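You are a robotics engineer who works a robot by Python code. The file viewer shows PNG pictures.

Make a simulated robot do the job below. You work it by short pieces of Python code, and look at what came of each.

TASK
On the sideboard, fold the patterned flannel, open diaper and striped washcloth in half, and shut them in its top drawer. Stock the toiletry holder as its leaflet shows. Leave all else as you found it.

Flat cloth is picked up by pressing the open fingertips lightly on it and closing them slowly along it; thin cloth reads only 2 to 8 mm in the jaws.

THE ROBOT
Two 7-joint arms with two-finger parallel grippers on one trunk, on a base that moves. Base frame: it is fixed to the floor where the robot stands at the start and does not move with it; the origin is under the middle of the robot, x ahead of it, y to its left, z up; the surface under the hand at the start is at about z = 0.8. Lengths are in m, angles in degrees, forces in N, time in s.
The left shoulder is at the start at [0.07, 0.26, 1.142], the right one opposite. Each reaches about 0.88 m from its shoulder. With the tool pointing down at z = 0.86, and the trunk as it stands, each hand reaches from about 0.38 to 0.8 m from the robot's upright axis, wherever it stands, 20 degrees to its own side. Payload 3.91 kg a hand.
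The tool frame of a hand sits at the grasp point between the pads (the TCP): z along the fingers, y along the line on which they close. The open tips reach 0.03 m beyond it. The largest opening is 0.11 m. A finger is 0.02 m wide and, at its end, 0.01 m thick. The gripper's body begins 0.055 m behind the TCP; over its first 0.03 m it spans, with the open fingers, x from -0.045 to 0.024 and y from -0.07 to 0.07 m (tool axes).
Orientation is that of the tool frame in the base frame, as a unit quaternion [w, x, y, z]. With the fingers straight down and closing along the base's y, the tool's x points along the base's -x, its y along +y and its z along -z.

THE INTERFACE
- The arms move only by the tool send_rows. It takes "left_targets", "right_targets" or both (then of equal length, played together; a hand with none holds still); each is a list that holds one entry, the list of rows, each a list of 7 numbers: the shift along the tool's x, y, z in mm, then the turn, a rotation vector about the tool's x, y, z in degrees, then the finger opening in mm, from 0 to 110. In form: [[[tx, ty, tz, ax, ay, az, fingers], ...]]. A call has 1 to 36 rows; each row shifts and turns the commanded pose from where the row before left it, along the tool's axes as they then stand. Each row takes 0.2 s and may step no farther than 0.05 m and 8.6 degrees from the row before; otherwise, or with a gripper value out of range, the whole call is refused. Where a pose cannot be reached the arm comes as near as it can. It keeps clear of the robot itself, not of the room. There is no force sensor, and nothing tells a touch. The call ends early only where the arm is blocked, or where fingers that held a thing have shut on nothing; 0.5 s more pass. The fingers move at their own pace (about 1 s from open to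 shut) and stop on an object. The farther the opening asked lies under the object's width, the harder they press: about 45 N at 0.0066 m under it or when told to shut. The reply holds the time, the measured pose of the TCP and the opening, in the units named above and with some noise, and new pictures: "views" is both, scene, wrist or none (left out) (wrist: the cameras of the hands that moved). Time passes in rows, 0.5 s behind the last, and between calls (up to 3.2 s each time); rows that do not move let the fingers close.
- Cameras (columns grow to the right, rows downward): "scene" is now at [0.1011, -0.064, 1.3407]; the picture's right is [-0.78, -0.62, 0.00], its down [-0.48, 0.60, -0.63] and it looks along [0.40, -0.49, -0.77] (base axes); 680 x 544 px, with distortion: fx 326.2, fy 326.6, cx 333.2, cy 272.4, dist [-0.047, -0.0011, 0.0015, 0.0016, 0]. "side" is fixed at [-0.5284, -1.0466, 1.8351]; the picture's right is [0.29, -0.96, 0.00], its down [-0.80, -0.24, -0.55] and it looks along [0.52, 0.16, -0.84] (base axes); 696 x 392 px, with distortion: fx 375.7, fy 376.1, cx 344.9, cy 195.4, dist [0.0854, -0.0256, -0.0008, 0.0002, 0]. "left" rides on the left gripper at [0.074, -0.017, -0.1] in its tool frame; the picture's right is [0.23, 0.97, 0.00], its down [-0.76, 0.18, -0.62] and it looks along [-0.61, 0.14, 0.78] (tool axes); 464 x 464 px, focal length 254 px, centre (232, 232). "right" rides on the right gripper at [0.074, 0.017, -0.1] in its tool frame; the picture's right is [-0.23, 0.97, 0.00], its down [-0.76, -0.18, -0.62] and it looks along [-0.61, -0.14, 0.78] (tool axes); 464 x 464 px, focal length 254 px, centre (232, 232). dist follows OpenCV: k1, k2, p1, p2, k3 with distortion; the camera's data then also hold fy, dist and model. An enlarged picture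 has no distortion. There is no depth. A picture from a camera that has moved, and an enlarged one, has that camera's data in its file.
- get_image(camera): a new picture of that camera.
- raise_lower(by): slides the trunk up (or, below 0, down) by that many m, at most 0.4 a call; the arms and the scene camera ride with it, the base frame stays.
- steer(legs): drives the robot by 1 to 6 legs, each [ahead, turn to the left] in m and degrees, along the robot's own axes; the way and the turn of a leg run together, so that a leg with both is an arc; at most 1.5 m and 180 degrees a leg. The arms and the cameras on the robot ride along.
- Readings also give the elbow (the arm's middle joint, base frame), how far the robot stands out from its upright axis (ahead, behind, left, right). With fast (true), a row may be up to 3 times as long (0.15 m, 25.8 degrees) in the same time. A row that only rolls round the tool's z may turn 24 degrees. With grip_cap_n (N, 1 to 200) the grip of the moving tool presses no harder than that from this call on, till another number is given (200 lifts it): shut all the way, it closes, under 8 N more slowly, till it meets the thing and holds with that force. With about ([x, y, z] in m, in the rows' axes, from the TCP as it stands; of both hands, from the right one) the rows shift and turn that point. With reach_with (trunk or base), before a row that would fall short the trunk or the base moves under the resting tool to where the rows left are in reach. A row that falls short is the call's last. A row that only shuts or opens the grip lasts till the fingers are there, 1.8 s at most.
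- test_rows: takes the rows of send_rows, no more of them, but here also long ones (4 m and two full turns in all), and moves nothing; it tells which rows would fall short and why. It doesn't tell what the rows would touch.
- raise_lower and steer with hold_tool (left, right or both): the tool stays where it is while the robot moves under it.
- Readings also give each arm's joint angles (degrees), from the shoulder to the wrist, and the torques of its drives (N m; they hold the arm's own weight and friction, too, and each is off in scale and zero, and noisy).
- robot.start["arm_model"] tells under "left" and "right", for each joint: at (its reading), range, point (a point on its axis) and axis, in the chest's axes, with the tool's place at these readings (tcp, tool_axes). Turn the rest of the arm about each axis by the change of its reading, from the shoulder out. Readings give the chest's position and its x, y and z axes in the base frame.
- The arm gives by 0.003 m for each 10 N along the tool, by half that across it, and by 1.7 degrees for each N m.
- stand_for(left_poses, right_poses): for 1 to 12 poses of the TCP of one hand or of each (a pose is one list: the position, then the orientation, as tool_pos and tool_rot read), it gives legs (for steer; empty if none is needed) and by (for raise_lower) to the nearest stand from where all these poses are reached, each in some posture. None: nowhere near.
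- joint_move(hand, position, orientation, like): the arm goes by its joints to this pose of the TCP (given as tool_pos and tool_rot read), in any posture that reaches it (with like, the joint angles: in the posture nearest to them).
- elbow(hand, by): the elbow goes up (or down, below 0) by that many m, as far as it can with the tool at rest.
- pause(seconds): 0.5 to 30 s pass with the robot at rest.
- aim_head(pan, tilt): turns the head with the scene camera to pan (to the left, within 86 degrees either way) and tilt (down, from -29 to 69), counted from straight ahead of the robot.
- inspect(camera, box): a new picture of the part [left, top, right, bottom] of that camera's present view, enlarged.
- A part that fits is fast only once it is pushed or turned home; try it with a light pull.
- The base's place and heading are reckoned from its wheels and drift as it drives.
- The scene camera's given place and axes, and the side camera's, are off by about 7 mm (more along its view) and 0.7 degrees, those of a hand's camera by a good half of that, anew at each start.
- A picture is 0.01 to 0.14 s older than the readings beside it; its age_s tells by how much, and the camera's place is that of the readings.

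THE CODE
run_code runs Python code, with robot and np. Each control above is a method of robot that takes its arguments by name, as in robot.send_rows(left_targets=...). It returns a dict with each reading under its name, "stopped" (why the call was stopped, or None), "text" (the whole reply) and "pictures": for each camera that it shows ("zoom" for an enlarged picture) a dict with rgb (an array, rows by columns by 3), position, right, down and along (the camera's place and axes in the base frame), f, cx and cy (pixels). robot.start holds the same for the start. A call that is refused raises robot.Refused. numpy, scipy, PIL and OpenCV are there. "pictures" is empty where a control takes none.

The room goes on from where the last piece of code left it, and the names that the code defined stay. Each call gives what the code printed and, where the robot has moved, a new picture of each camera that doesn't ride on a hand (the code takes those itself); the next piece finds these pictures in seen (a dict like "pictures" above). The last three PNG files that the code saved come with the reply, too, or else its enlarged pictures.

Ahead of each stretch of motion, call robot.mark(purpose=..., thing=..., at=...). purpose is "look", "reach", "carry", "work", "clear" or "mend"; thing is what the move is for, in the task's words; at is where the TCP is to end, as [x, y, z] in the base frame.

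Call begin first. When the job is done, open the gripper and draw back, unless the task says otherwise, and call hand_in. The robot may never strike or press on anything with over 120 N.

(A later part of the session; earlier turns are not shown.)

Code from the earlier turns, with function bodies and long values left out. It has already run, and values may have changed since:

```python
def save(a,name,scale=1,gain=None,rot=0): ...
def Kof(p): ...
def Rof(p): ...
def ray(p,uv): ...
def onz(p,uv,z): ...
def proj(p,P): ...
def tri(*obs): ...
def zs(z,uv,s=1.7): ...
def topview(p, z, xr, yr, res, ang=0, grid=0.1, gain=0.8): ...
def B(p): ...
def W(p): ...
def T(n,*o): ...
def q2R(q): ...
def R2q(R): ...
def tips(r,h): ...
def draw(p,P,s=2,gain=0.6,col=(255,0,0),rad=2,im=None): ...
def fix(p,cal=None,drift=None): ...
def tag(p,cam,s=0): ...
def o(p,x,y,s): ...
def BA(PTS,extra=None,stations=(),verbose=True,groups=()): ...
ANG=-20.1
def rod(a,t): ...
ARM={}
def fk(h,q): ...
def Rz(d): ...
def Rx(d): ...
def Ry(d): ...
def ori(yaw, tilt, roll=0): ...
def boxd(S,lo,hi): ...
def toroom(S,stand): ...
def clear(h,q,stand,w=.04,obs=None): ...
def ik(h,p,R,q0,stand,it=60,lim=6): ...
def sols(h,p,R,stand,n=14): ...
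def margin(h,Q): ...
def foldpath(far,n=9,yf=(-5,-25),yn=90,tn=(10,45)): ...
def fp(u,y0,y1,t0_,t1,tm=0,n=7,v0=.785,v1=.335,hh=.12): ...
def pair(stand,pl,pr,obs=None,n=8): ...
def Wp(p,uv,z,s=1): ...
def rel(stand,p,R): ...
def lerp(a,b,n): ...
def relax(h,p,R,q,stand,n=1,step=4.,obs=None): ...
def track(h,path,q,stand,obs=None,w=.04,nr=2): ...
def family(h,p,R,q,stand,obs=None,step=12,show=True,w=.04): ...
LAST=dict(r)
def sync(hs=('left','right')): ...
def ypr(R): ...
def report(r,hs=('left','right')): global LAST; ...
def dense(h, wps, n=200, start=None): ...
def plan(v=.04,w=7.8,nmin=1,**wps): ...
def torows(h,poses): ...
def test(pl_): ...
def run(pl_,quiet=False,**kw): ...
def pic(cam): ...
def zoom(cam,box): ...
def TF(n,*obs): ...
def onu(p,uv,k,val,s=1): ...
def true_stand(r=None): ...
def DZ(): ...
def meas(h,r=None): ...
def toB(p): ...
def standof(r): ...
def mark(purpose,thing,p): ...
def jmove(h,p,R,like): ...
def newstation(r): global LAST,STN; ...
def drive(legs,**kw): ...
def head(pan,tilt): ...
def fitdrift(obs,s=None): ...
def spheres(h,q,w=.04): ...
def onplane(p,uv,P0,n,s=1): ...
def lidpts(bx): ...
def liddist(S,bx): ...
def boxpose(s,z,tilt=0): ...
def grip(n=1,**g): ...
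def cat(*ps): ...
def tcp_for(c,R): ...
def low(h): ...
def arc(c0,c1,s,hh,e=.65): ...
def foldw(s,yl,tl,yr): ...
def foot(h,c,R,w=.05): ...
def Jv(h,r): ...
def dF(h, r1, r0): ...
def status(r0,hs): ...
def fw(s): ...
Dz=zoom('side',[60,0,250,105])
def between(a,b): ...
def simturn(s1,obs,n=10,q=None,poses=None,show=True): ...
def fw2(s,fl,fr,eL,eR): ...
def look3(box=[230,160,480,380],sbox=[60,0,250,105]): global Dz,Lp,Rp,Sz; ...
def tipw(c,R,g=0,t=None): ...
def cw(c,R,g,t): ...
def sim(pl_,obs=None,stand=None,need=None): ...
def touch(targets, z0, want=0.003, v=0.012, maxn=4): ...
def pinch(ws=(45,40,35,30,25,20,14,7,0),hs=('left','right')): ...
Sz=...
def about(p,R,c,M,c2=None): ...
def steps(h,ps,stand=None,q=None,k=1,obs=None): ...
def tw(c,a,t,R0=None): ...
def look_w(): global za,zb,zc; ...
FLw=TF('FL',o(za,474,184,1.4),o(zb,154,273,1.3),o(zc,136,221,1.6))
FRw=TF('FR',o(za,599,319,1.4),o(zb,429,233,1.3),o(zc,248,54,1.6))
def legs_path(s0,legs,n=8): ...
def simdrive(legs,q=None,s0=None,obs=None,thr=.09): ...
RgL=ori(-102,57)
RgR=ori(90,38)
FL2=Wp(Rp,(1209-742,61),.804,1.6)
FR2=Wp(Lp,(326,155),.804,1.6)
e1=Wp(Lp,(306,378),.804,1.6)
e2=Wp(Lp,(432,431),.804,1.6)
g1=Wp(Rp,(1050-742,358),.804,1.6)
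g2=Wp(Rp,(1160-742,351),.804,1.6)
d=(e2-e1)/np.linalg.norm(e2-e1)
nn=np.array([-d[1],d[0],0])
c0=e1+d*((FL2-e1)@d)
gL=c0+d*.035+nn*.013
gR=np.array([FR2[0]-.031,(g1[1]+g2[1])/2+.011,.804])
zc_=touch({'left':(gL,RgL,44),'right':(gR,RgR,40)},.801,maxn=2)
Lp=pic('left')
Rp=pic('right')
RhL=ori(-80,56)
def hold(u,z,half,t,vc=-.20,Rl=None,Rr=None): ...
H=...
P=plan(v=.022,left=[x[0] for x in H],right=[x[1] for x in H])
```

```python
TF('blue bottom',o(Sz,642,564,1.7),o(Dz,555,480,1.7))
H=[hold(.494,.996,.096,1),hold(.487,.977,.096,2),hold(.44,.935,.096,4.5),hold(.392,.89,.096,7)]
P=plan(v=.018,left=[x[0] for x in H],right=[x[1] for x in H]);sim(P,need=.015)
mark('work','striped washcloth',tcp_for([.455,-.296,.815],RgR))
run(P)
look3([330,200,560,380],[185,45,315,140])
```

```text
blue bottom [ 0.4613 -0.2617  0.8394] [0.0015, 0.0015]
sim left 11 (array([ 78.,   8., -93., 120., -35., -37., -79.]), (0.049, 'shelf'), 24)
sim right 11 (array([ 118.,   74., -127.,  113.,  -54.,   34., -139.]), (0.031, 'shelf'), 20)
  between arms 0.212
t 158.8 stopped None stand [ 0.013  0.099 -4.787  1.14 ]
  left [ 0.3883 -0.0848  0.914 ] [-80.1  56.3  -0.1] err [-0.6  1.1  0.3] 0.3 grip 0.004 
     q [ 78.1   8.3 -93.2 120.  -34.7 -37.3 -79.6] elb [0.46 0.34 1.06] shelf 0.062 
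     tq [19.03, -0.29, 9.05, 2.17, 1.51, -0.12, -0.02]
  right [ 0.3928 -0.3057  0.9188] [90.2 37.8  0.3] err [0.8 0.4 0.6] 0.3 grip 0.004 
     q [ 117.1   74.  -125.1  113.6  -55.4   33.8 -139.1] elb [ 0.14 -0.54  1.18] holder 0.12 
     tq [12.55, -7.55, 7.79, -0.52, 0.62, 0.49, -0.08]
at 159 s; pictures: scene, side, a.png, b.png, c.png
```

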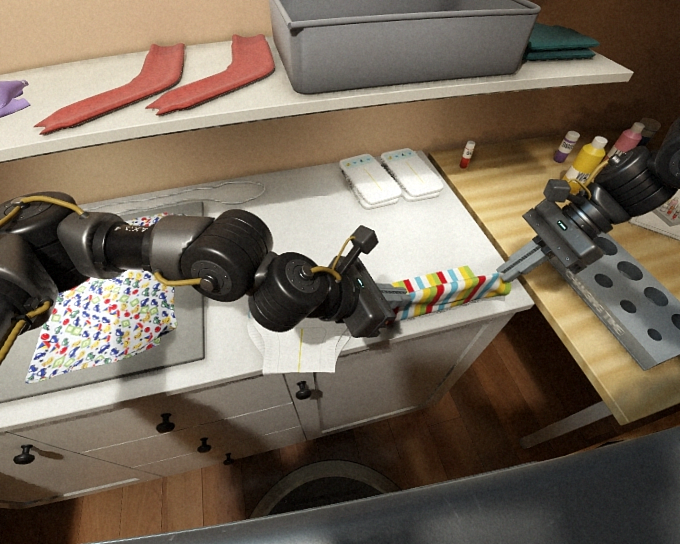

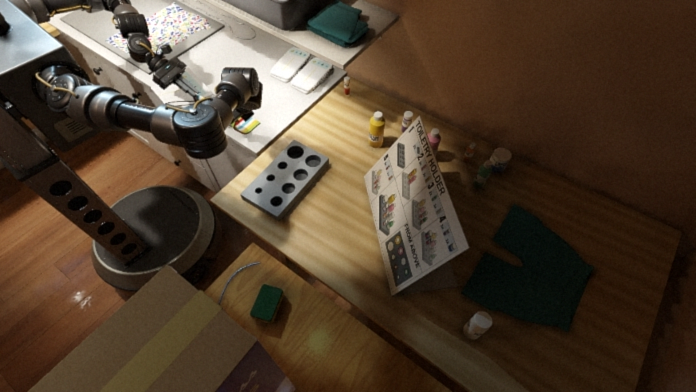

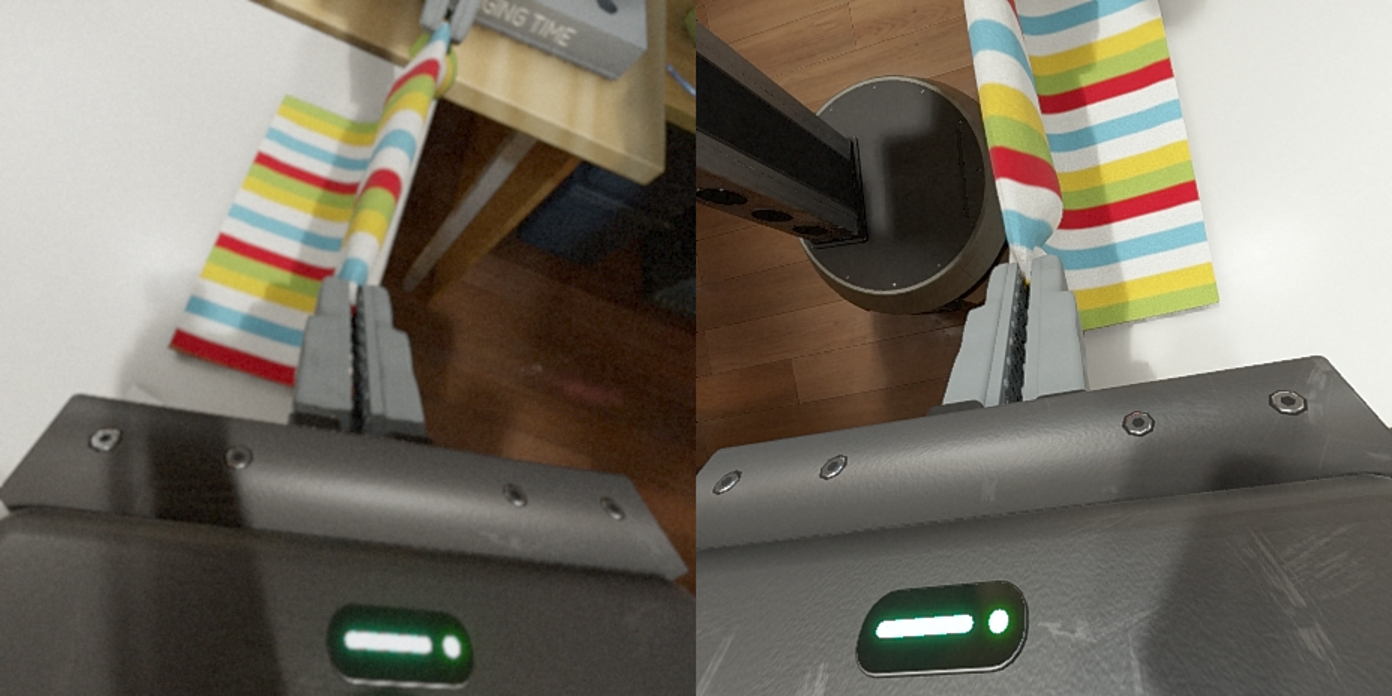

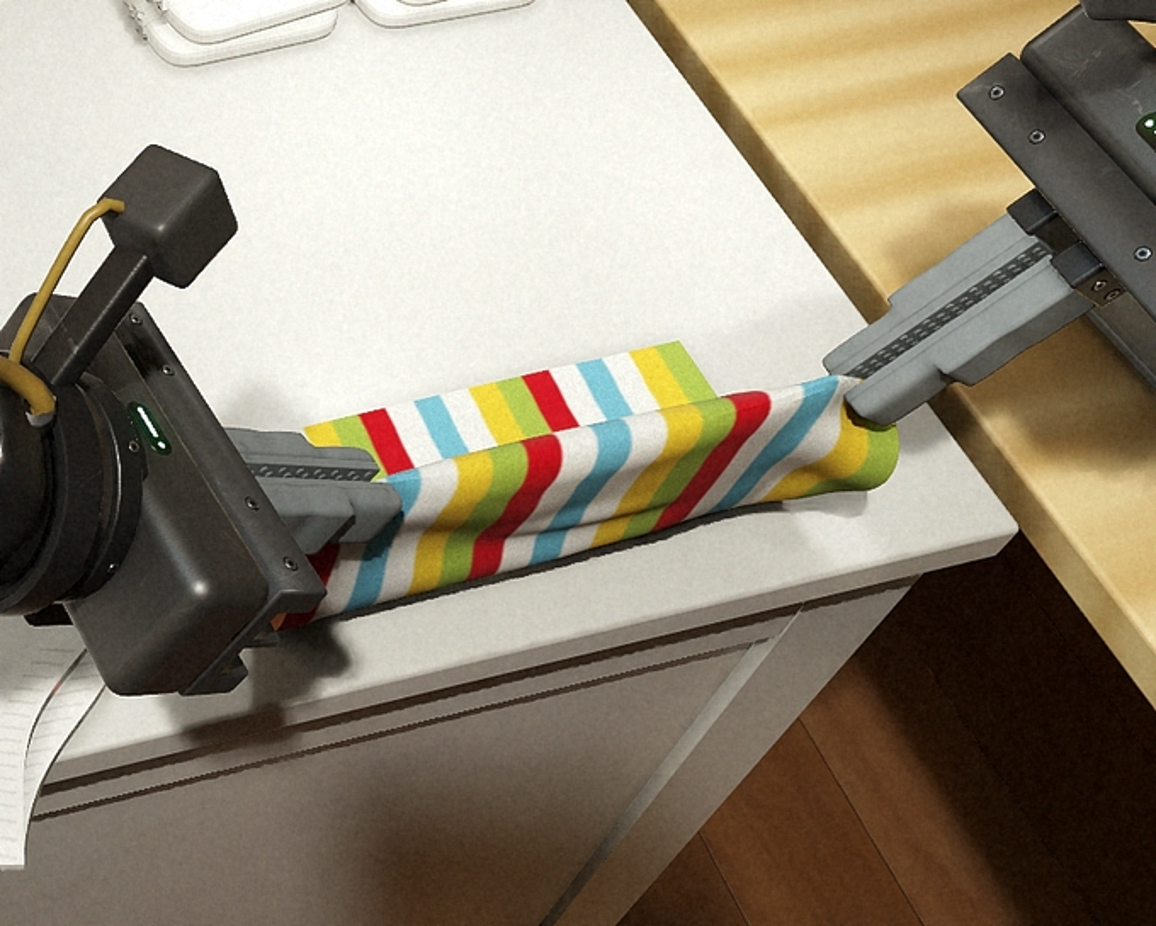

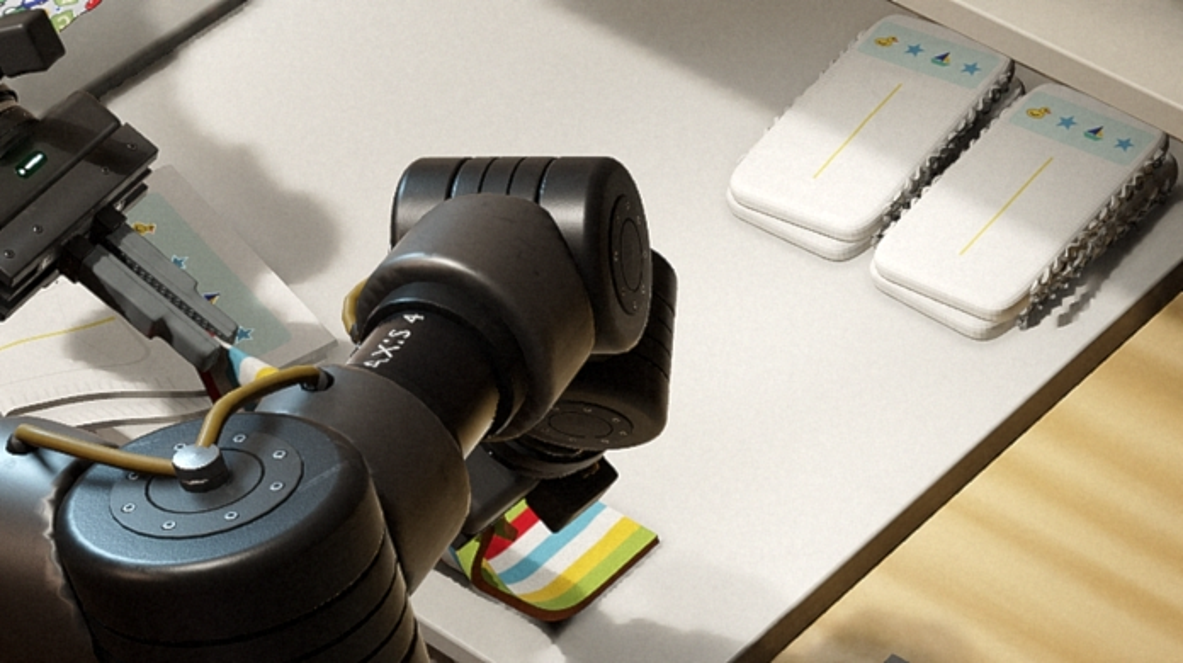

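```python
bR=TF('bottom R',o(Sz,680,342,1.7),o(Rp,1219-696,302,1.5),o(Lp,285,95,1.5));bL=Wp(Lp,(175,330),.805,1.5);print(bL)
ue=(bR[0]+bL[0])/2;vc=(bR[1]+bL[1])/2;print(ue,vc)
def hold2(du,z,t):return cw([bL[0]+du,vc+.096,z],RhL,0,t),cw([bR[0]+du+.003,vc-.096,z],RgR,0,t)
H=[hold2(-.088,.872,1),hold2(-.06,.848,2.3),hold2(-.036,.819,4)]
P=plan(v=.014,left=[x[0] for x in H],right=[x[1] for x in H]);sim(P,need=.015)
run(P)
look3([330,200,560,380],[185,45,315,140])
```

```text
bottom R [ 0.4877 -0.3047  0.8023] [0.0005, 0.0002, 0.0003]
[ 0.4802 -0.0959  0.805 ]
0.4839312473813532 -0.20028360149352048
sim left 8 (array([ 70.,  11., -96., 107., -24., -29., -98.]), (0.064, 'shelf'), 25)
sim right 8 (array([ 103.,   63., -127.,   98.,  -43.,   35., -143.]), (0.062, 'holder'), 20)
  between arms 0.213
t 160.8 stopped None stand [ 0.013  0.098 -4.787  1.142]
  left [ 0.441  -0.086   0.8427] [-80.2  56.3  -0.2] err [-0.   0.2 -0. ] 0.3 grip 0.004 
     q [ 70.1  11.1 -96.6 106.6 -23.2 -28.3 -98.3] elb [0.44 0.36 1.01] side 0.044 
     tq [19.95, -1.41, 9.02, 4.31, 1.71, -0.02, -0.03]
  right [ 0.4552 -0.3062  0.8476] [90.2 37.8  0.3] err [0.5 0.2 0.4] 0.3 grip 0.004 
     q [ 102.8   63.  -125.9   98.2  -43.7   34.5 -143.5] elb [ 0.21 -0.51  1.17] side 0.06 
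     tq [16.93, -3.05, 7.93, -0.3, 0.71, 0.34, -0.03]
at 161 s; pictures: scene, side, a.png, b.png, c.png
```

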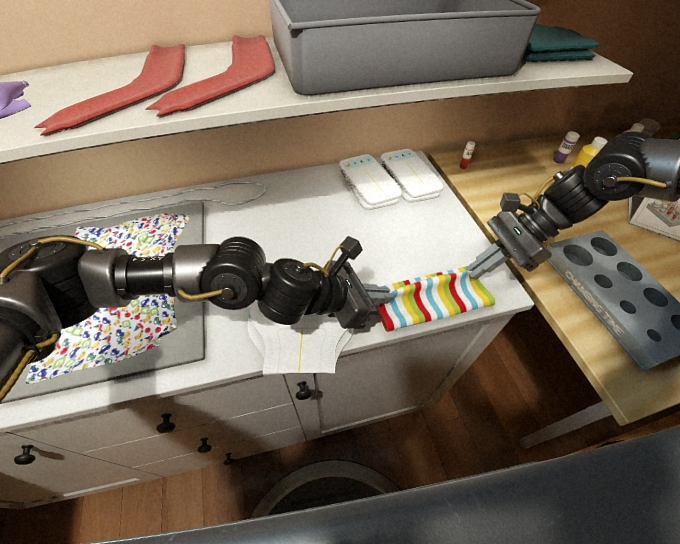

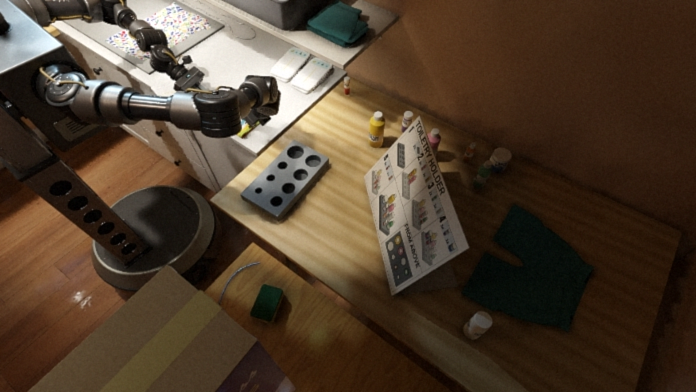

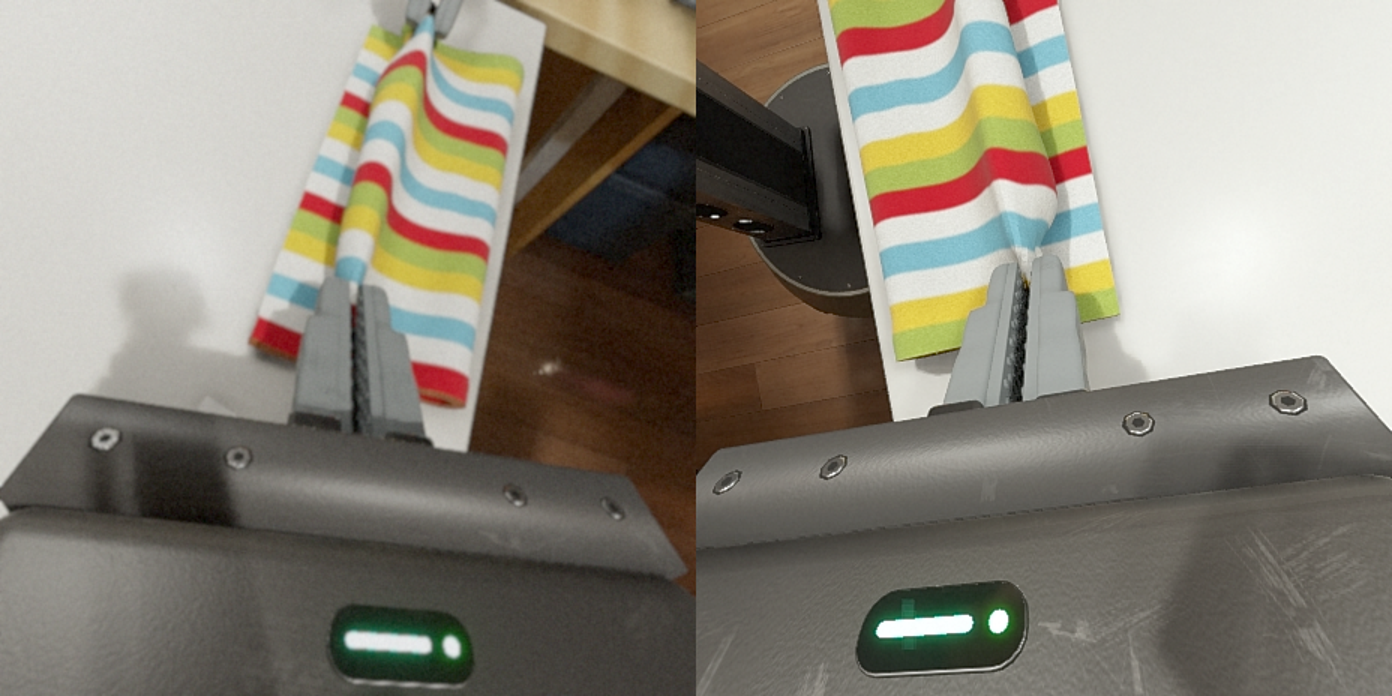

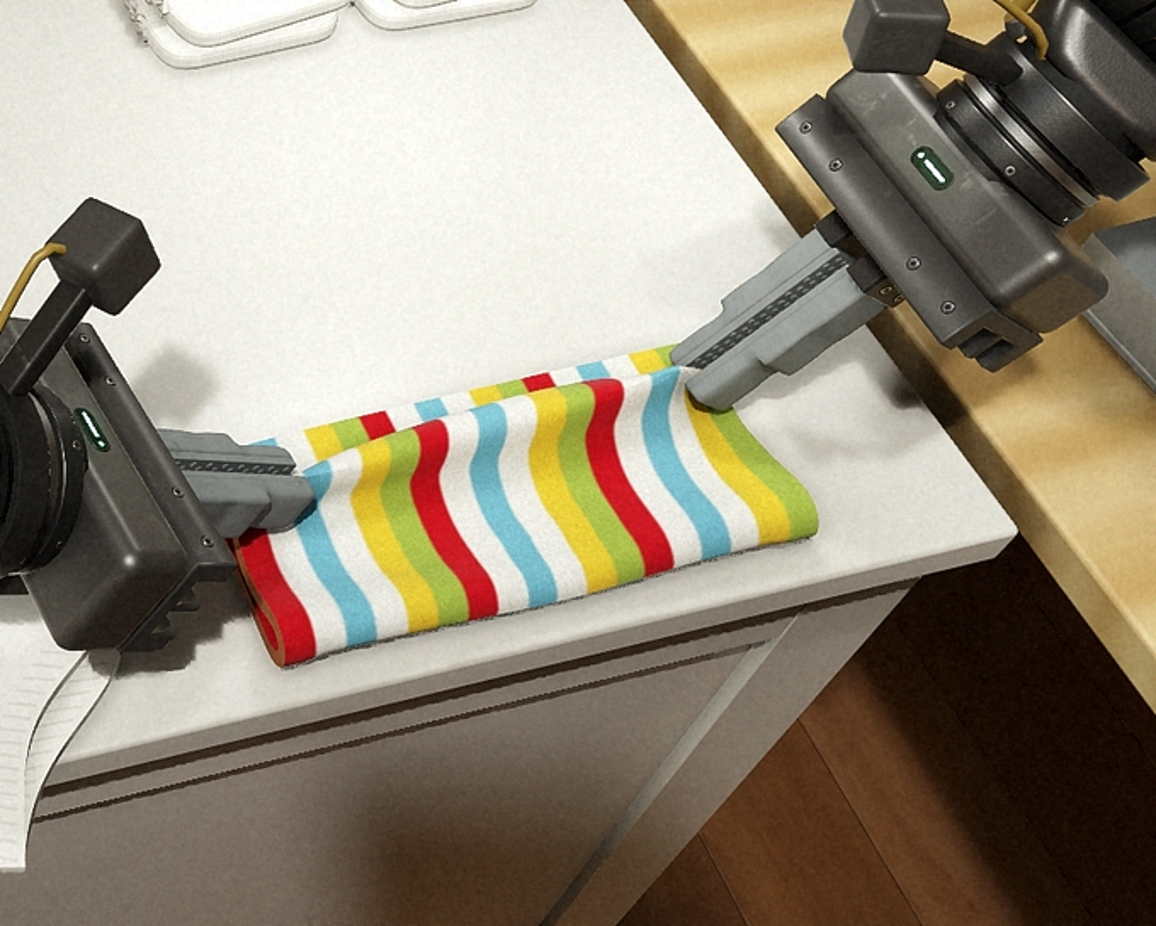

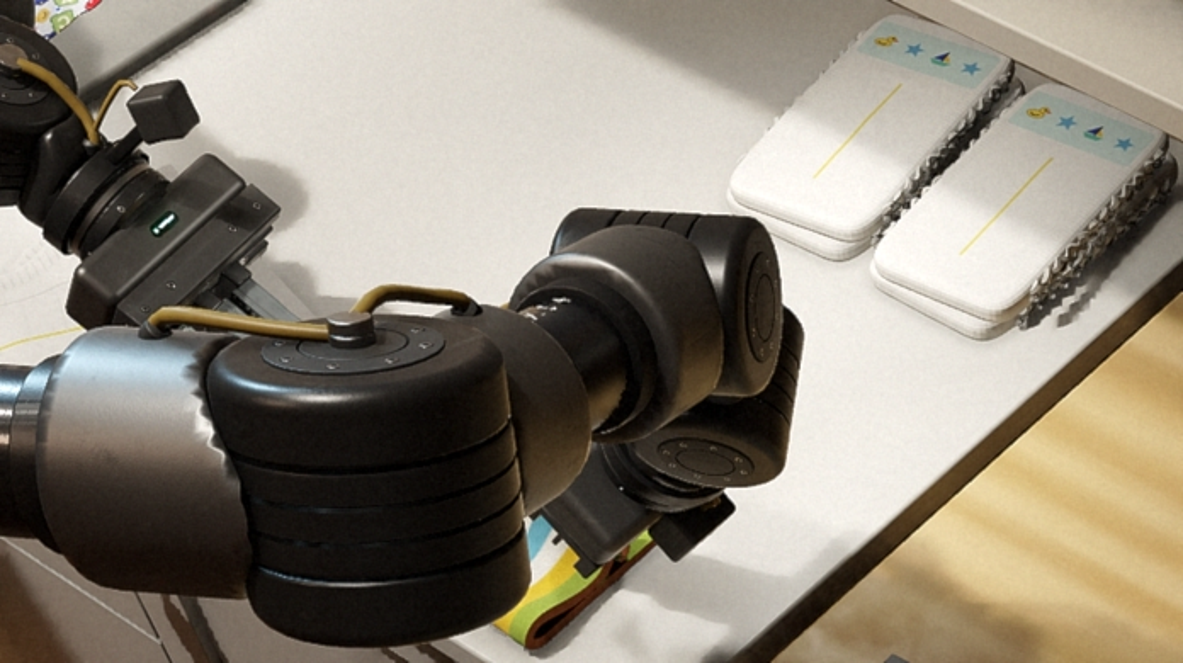

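```python
def h3(du,z,g):return (tcp_for([bL[0]+du,vc+.096,z],RhL),RhL,g),(tcp_for([bR[0]+du+.003,vc-.096,z],RgR),RgR,g)
H=[h3(-.036,.814,0),h3(-.036,.809,0),h3(-.034,.809,9),h3(-.031,.809,16),h3(-.028,.809,23),h3(-.026,.809,30),h3(-.026,.8095,30),h3(-.026,.815,30),h3(-.026,.835,32),h3(-.03,.862,36),h3(-.035,.88,40)]
mark('clear','striped washcloth',H[-1][1][0])
run({'left':[x[0] for x in H],'right':[x[1] for x in H]})
look3([330,200,560,380],[185,45,315,140])
```

```text
t 163.6 stopped None stand [ 0.014  0.098 -4.787  1.142]
  left [ 0.4423 -0.0858  0.9037] [-80.2  56.1  -0.2] err [ 0.3  0.4 -0. ] 0.2 grip 0.0401 
     q [ 77.1  10.8 -92.4 111.1 -31.5 -28.2 -87.8] elb [0.46 0.36 1.06] shelf 0.064 
     tq [20.81, -1.12, 9.43, 2.65, 1.82, 0.1, -0.08]
  right [ 0.4563 -0.3064  0.9085] [89.8 37.9 -0.1] err [0.7 0.  0.3] 0.2 grip 0.0397 
     q [ 110.4   64.8 -123.1  101.   -51.4   37.3 -141.2] elb [ 0.19 -0.52  1.19] shelf 0.092 
     tq [16.29, -4.99, 7.96, -0.51, 0.77, 0.56, 0.0]
at 164 s; pictures: scene, side, a.png, b.png, c.png
```

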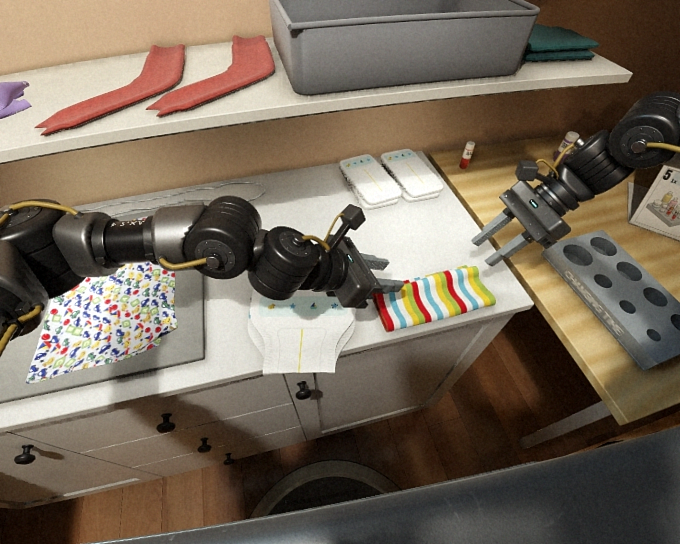

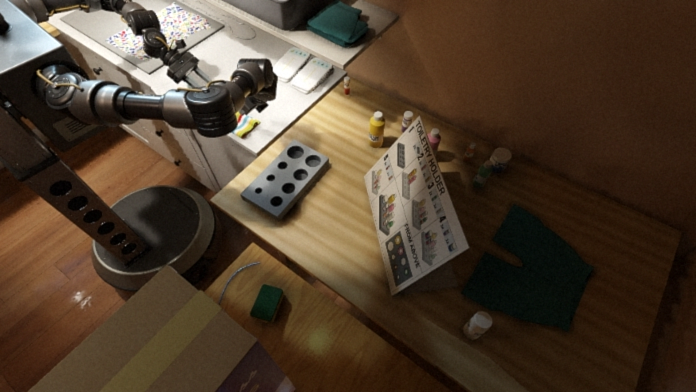

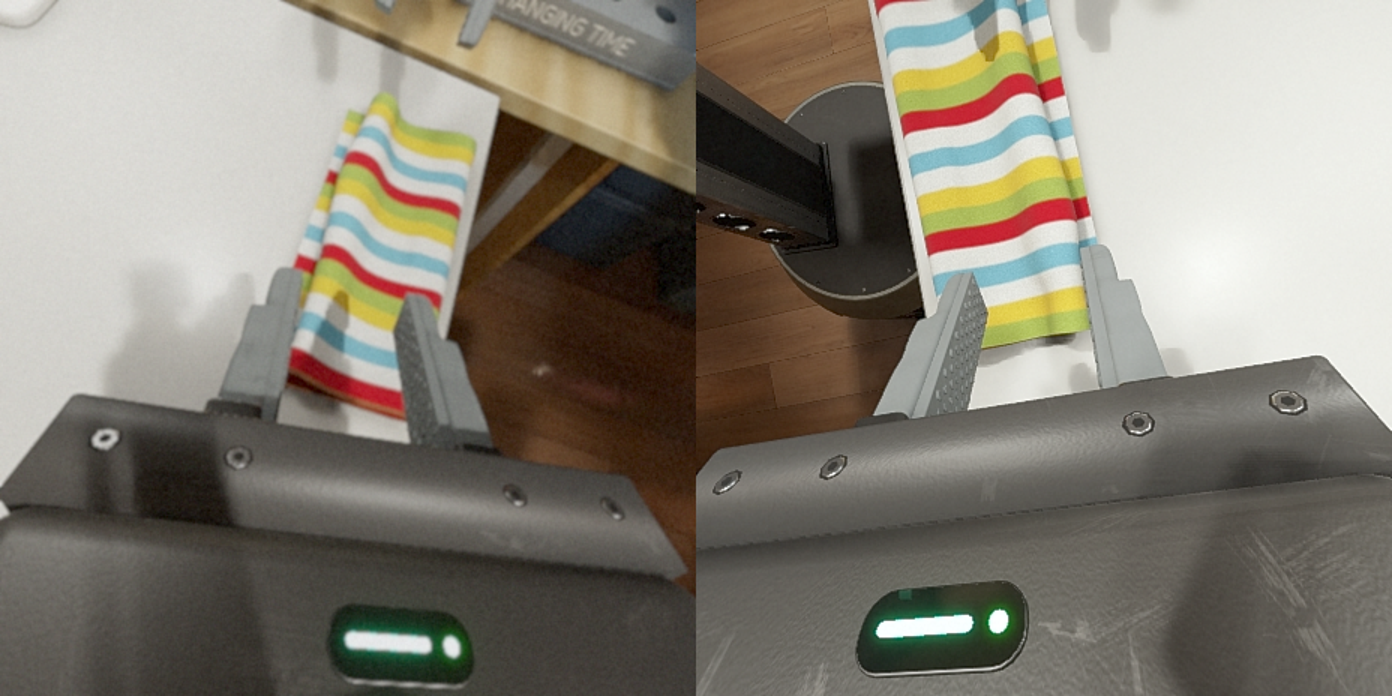

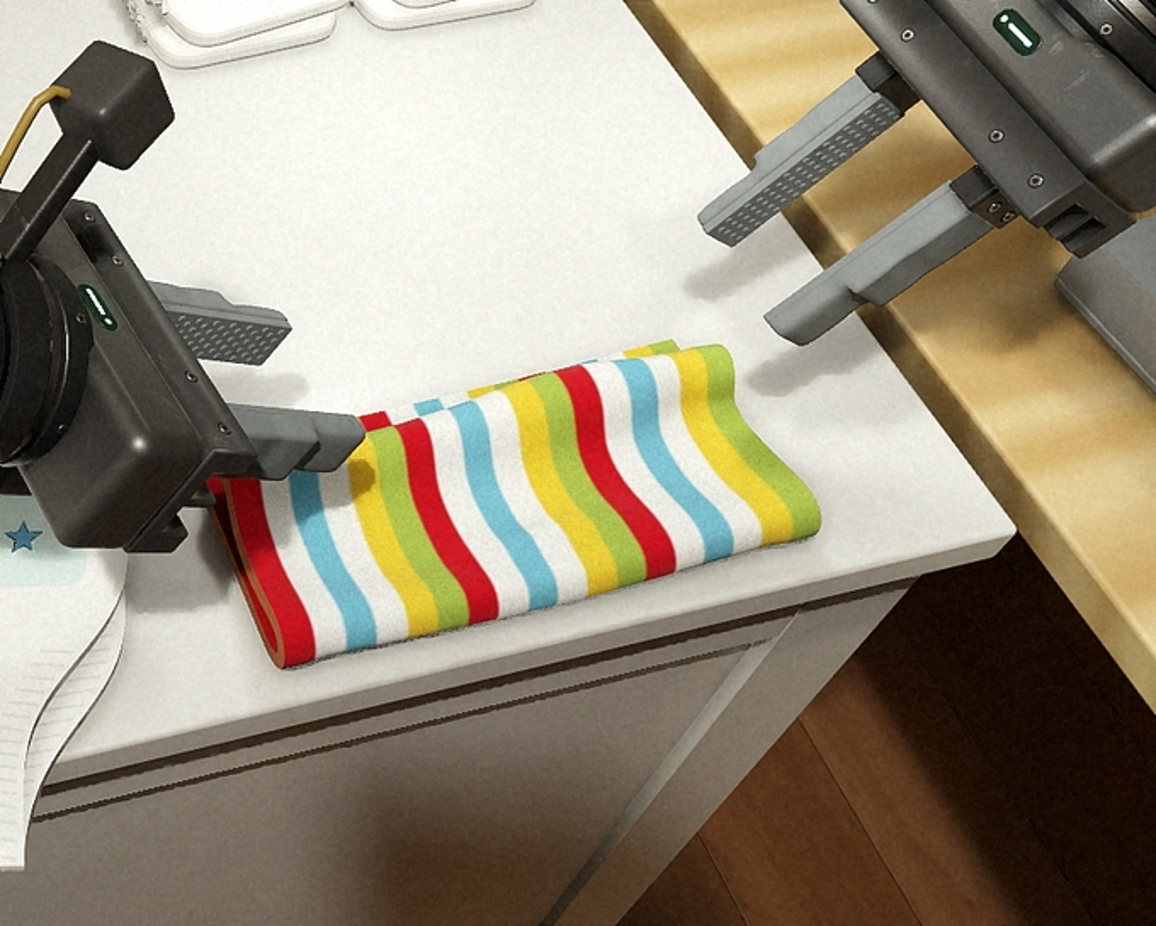

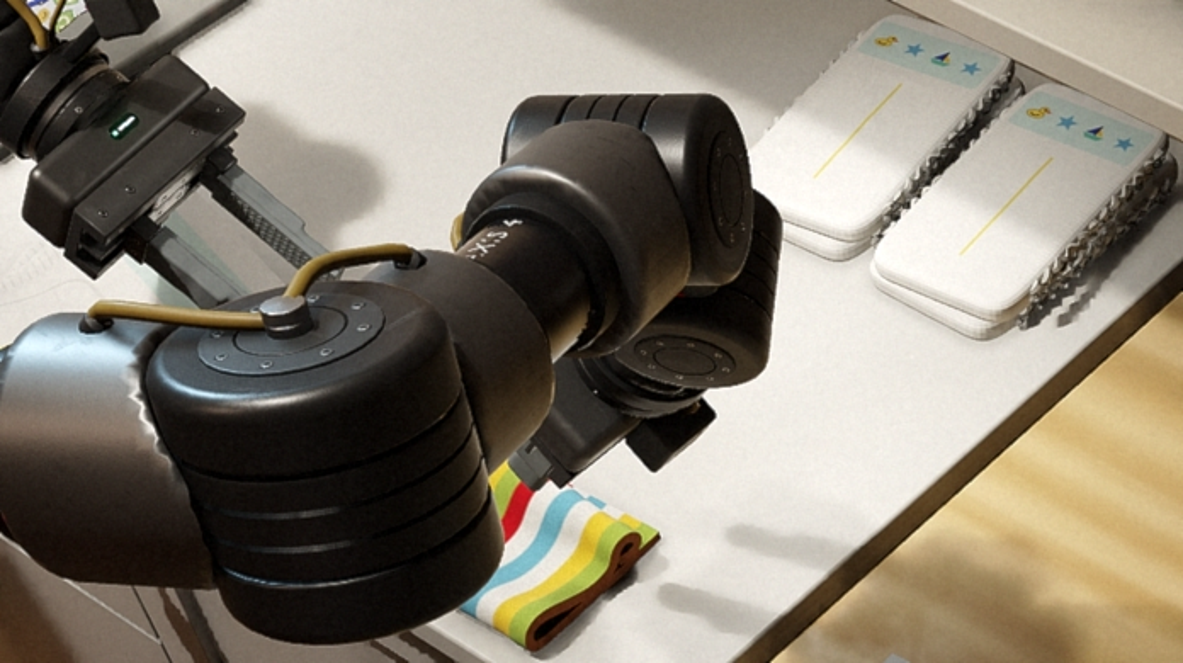

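```python
print(standof(LAST), meas('left'), meas('right'))
S=pic('scene'); save(S['rgb'],'s.png',1.6)
Lp=pic('left'); Rp=pic('right')
save(np.hstack([Lp['rgb'],Rp['rgb']]),'h.png',1.5)
D=pic('side'); save(D['rgb'],'d.png',1.6)
```

```text
[0.013547345084182214, 0.09845425899817543, -4.7871619456615235, 1.1416] (array([ 0.4423, -0.0858,  0.9037]), array([[ 0.0973, -0.9852,  0.1408],
       [-0.5493, -0.1712, -0.8179],
       [ 0.8299,  0.0023, -0.5579]])) (array([ 0.4563, -0.3064,  0.9085]), array([[ 0.0009,  1.    ,  0.0018],
       [ 0.7891, -0.0019,  0.6142],
       [ 0.6142,  0.0009, -0.7891]]))
at 164 s; pictures: s.png, h.png, d.png
```

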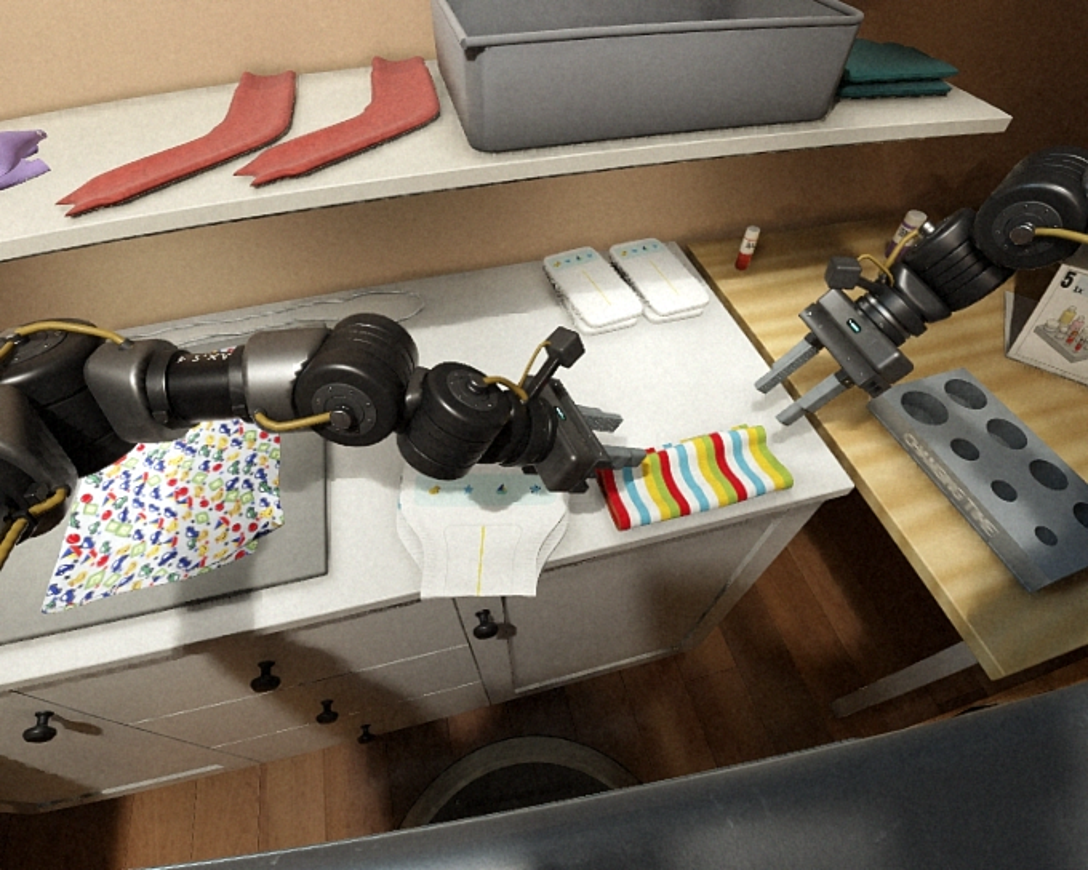

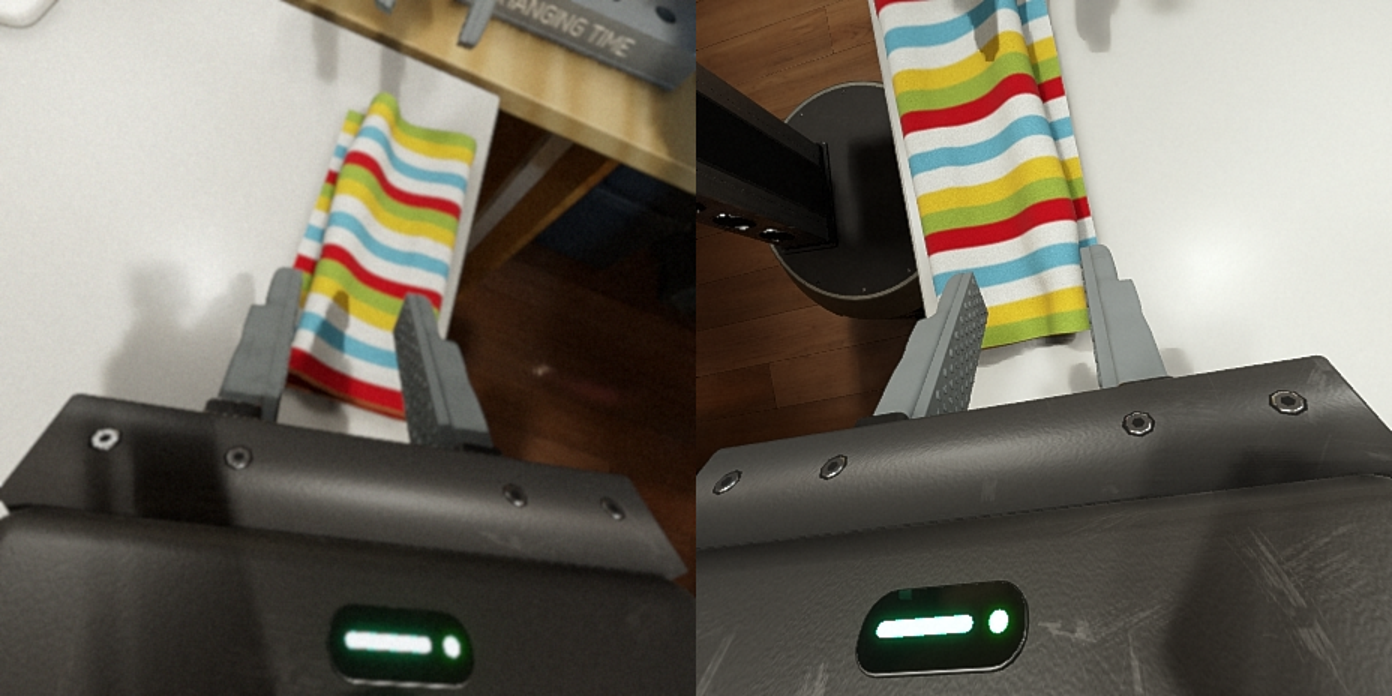

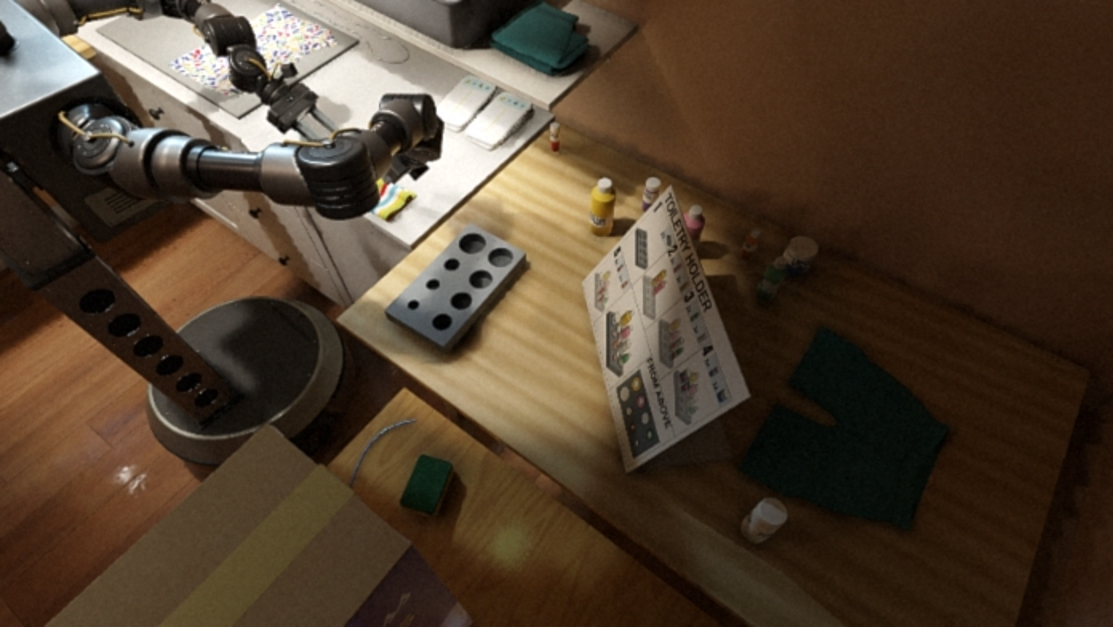

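```python
a=zoom('left',[180,45,340,205]); b=zoom('right',[150,100,310,260]); c=zoom('scene',[360,250,510,345])
print(a['rgb'].shape,b['rgb'].shape,c['rgb'].shape)
save(a['rgb'],'a.png',1.5);save(b['rgb'],'b.png',1.5);save(c['rgb'],'c.png',1.7)
import inspect as _i
```

```text
(464, 464, 3) (464, 464, 3) (545, 680, 3)
at 164 s; pictures: a.png, b.png, c.png
```

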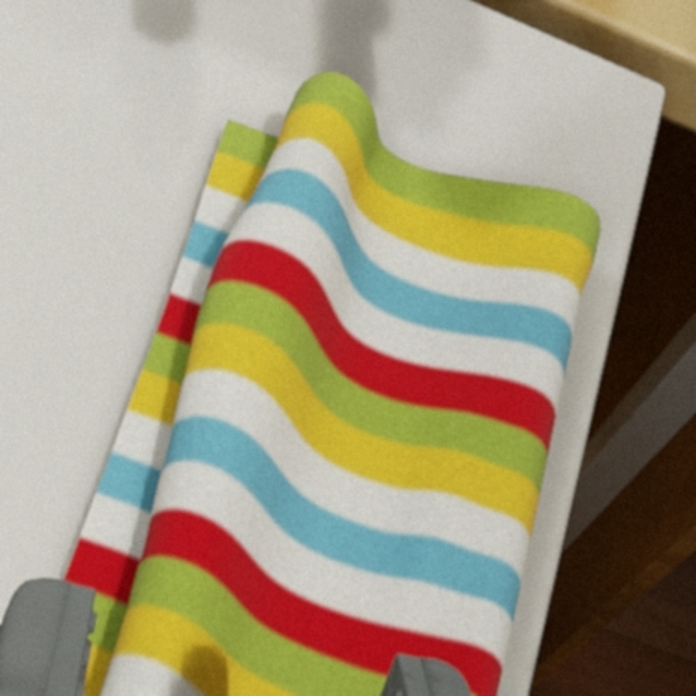

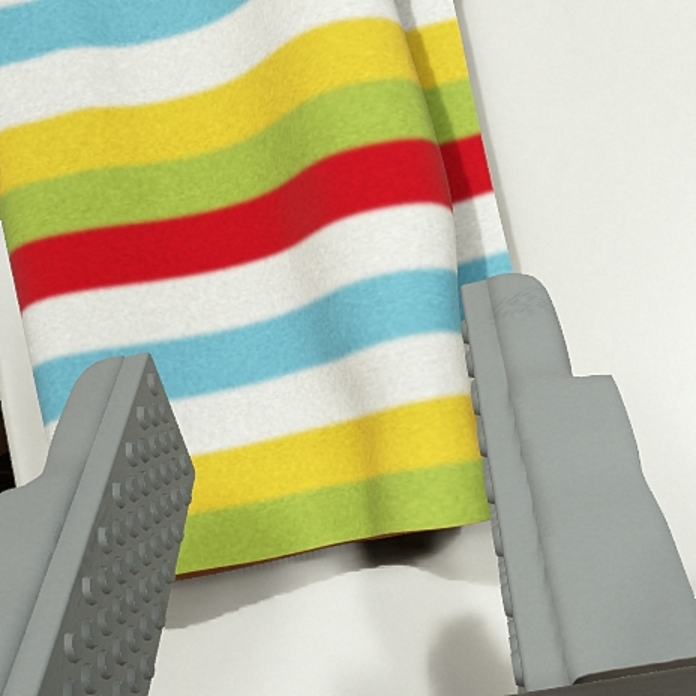

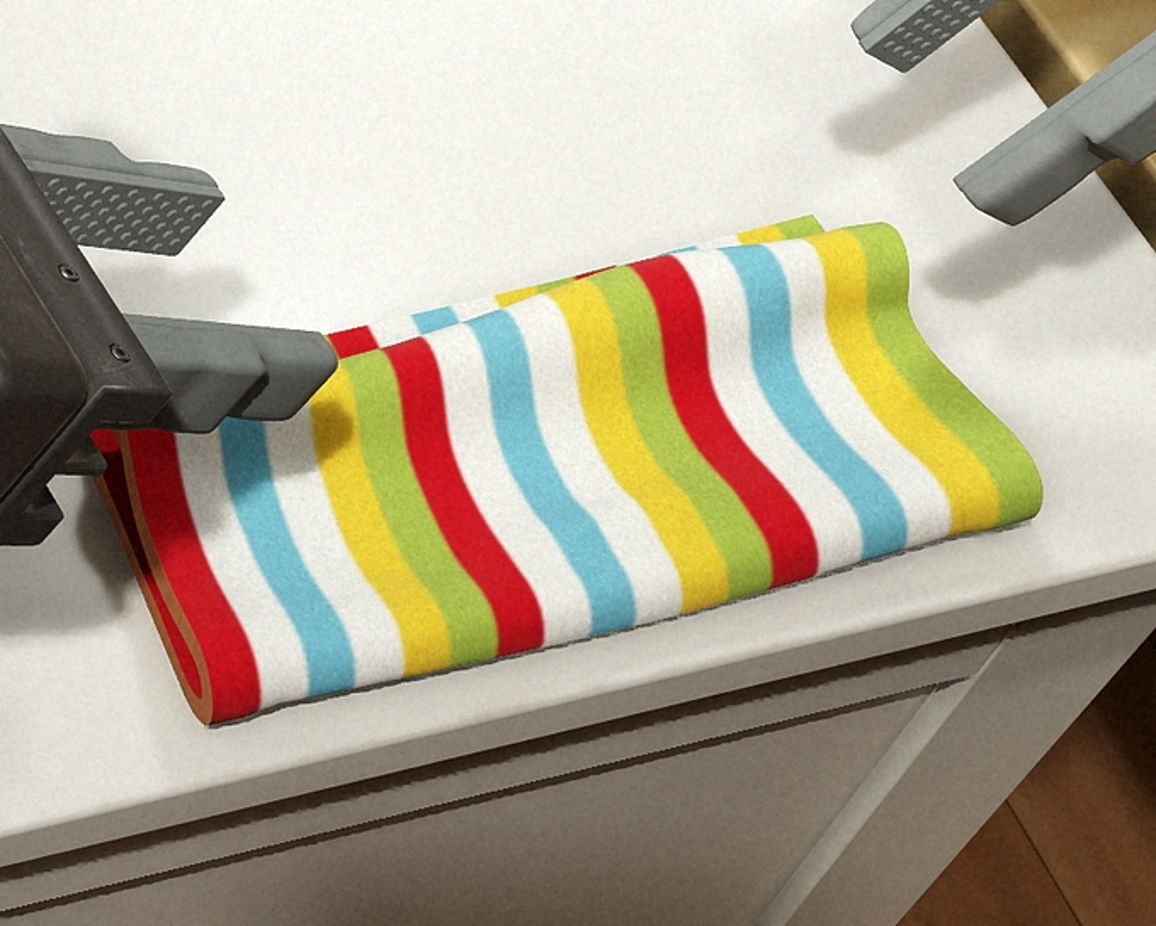

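```python
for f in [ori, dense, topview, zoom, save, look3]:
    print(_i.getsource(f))
print({h:ARM[h]['rng'] for h in ARM})
z=zoom('scene',[0,230,240,420]); save(z['rgb'],'a.png',1.6)
tv=topview(fix(z),0.812,(0.33,0.9),(0.2,0.7),0.0007,ANG,0.05,1.0); 
print(type(tv), getattr(tv,'shape',None))
save(tv,'b.png',1.0)
z2=zoom('side',[40,0,240,90]); save(z2['rgb'],'c.png',1.6)
```

```text
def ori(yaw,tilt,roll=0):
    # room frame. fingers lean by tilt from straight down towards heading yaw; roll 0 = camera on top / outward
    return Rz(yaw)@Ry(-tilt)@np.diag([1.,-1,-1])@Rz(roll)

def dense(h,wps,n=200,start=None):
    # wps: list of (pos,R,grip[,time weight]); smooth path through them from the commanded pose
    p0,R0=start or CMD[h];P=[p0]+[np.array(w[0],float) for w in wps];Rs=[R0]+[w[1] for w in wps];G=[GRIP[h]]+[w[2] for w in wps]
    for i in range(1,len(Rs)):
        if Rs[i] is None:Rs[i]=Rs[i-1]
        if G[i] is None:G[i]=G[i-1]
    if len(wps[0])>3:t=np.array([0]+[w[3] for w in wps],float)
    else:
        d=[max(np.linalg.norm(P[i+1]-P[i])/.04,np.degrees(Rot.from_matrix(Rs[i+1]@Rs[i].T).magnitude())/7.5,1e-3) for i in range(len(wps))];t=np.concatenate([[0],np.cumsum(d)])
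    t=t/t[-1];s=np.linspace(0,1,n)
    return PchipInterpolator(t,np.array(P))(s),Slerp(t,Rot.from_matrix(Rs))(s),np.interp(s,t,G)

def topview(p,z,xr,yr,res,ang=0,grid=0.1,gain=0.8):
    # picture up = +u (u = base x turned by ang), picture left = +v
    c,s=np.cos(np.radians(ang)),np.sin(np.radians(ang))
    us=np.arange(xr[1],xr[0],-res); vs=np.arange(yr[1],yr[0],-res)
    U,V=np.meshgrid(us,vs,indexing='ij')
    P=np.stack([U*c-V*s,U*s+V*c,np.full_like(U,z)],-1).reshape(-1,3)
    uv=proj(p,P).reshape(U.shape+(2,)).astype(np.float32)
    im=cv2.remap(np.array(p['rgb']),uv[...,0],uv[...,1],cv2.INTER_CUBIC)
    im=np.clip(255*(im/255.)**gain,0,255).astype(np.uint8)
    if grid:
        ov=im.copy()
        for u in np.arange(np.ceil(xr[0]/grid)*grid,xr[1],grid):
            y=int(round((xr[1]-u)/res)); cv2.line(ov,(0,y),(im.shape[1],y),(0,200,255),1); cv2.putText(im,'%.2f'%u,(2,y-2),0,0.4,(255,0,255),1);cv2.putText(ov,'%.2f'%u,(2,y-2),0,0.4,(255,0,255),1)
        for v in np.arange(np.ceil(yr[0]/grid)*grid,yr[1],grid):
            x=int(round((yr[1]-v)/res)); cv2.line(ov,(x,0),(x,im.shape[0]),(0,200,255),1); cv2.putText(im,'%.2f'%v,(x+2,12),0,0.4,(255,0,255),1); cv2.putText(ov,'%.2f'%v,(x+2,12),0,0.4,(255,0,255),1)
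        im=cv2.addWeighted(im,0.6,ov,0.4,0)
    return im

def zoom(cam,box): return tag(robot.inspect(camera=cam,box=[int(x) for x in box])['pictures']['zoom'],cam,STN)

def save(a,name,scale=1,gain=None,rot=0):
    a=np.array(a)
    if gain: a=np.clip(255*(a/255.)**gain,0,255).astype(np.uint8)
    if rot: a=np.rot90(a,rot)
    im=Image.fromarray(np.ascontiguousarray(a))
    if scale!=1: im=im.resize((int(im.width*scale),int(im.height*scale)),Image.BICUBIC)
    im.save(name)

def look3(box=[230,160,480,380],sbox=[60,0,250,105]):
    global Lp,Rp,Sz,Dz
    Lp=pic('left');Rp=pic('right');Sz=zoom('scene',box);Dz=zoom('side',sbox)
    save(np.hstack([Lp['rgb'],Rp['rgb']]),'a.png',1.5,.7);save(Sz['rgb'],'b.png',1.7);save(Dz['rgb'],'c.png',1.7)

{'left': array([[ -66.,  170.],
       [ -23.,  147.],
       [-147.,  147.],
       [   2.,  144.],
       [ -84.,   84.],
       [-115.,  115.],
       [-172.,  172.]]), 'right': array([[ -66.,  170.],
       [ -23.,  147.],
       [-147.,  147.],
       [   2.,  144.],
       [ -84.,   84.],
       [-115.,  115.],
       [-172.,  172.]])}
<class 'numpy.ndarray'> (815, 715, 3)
at 164 s; pictures: a.png, b.png, c.png
```

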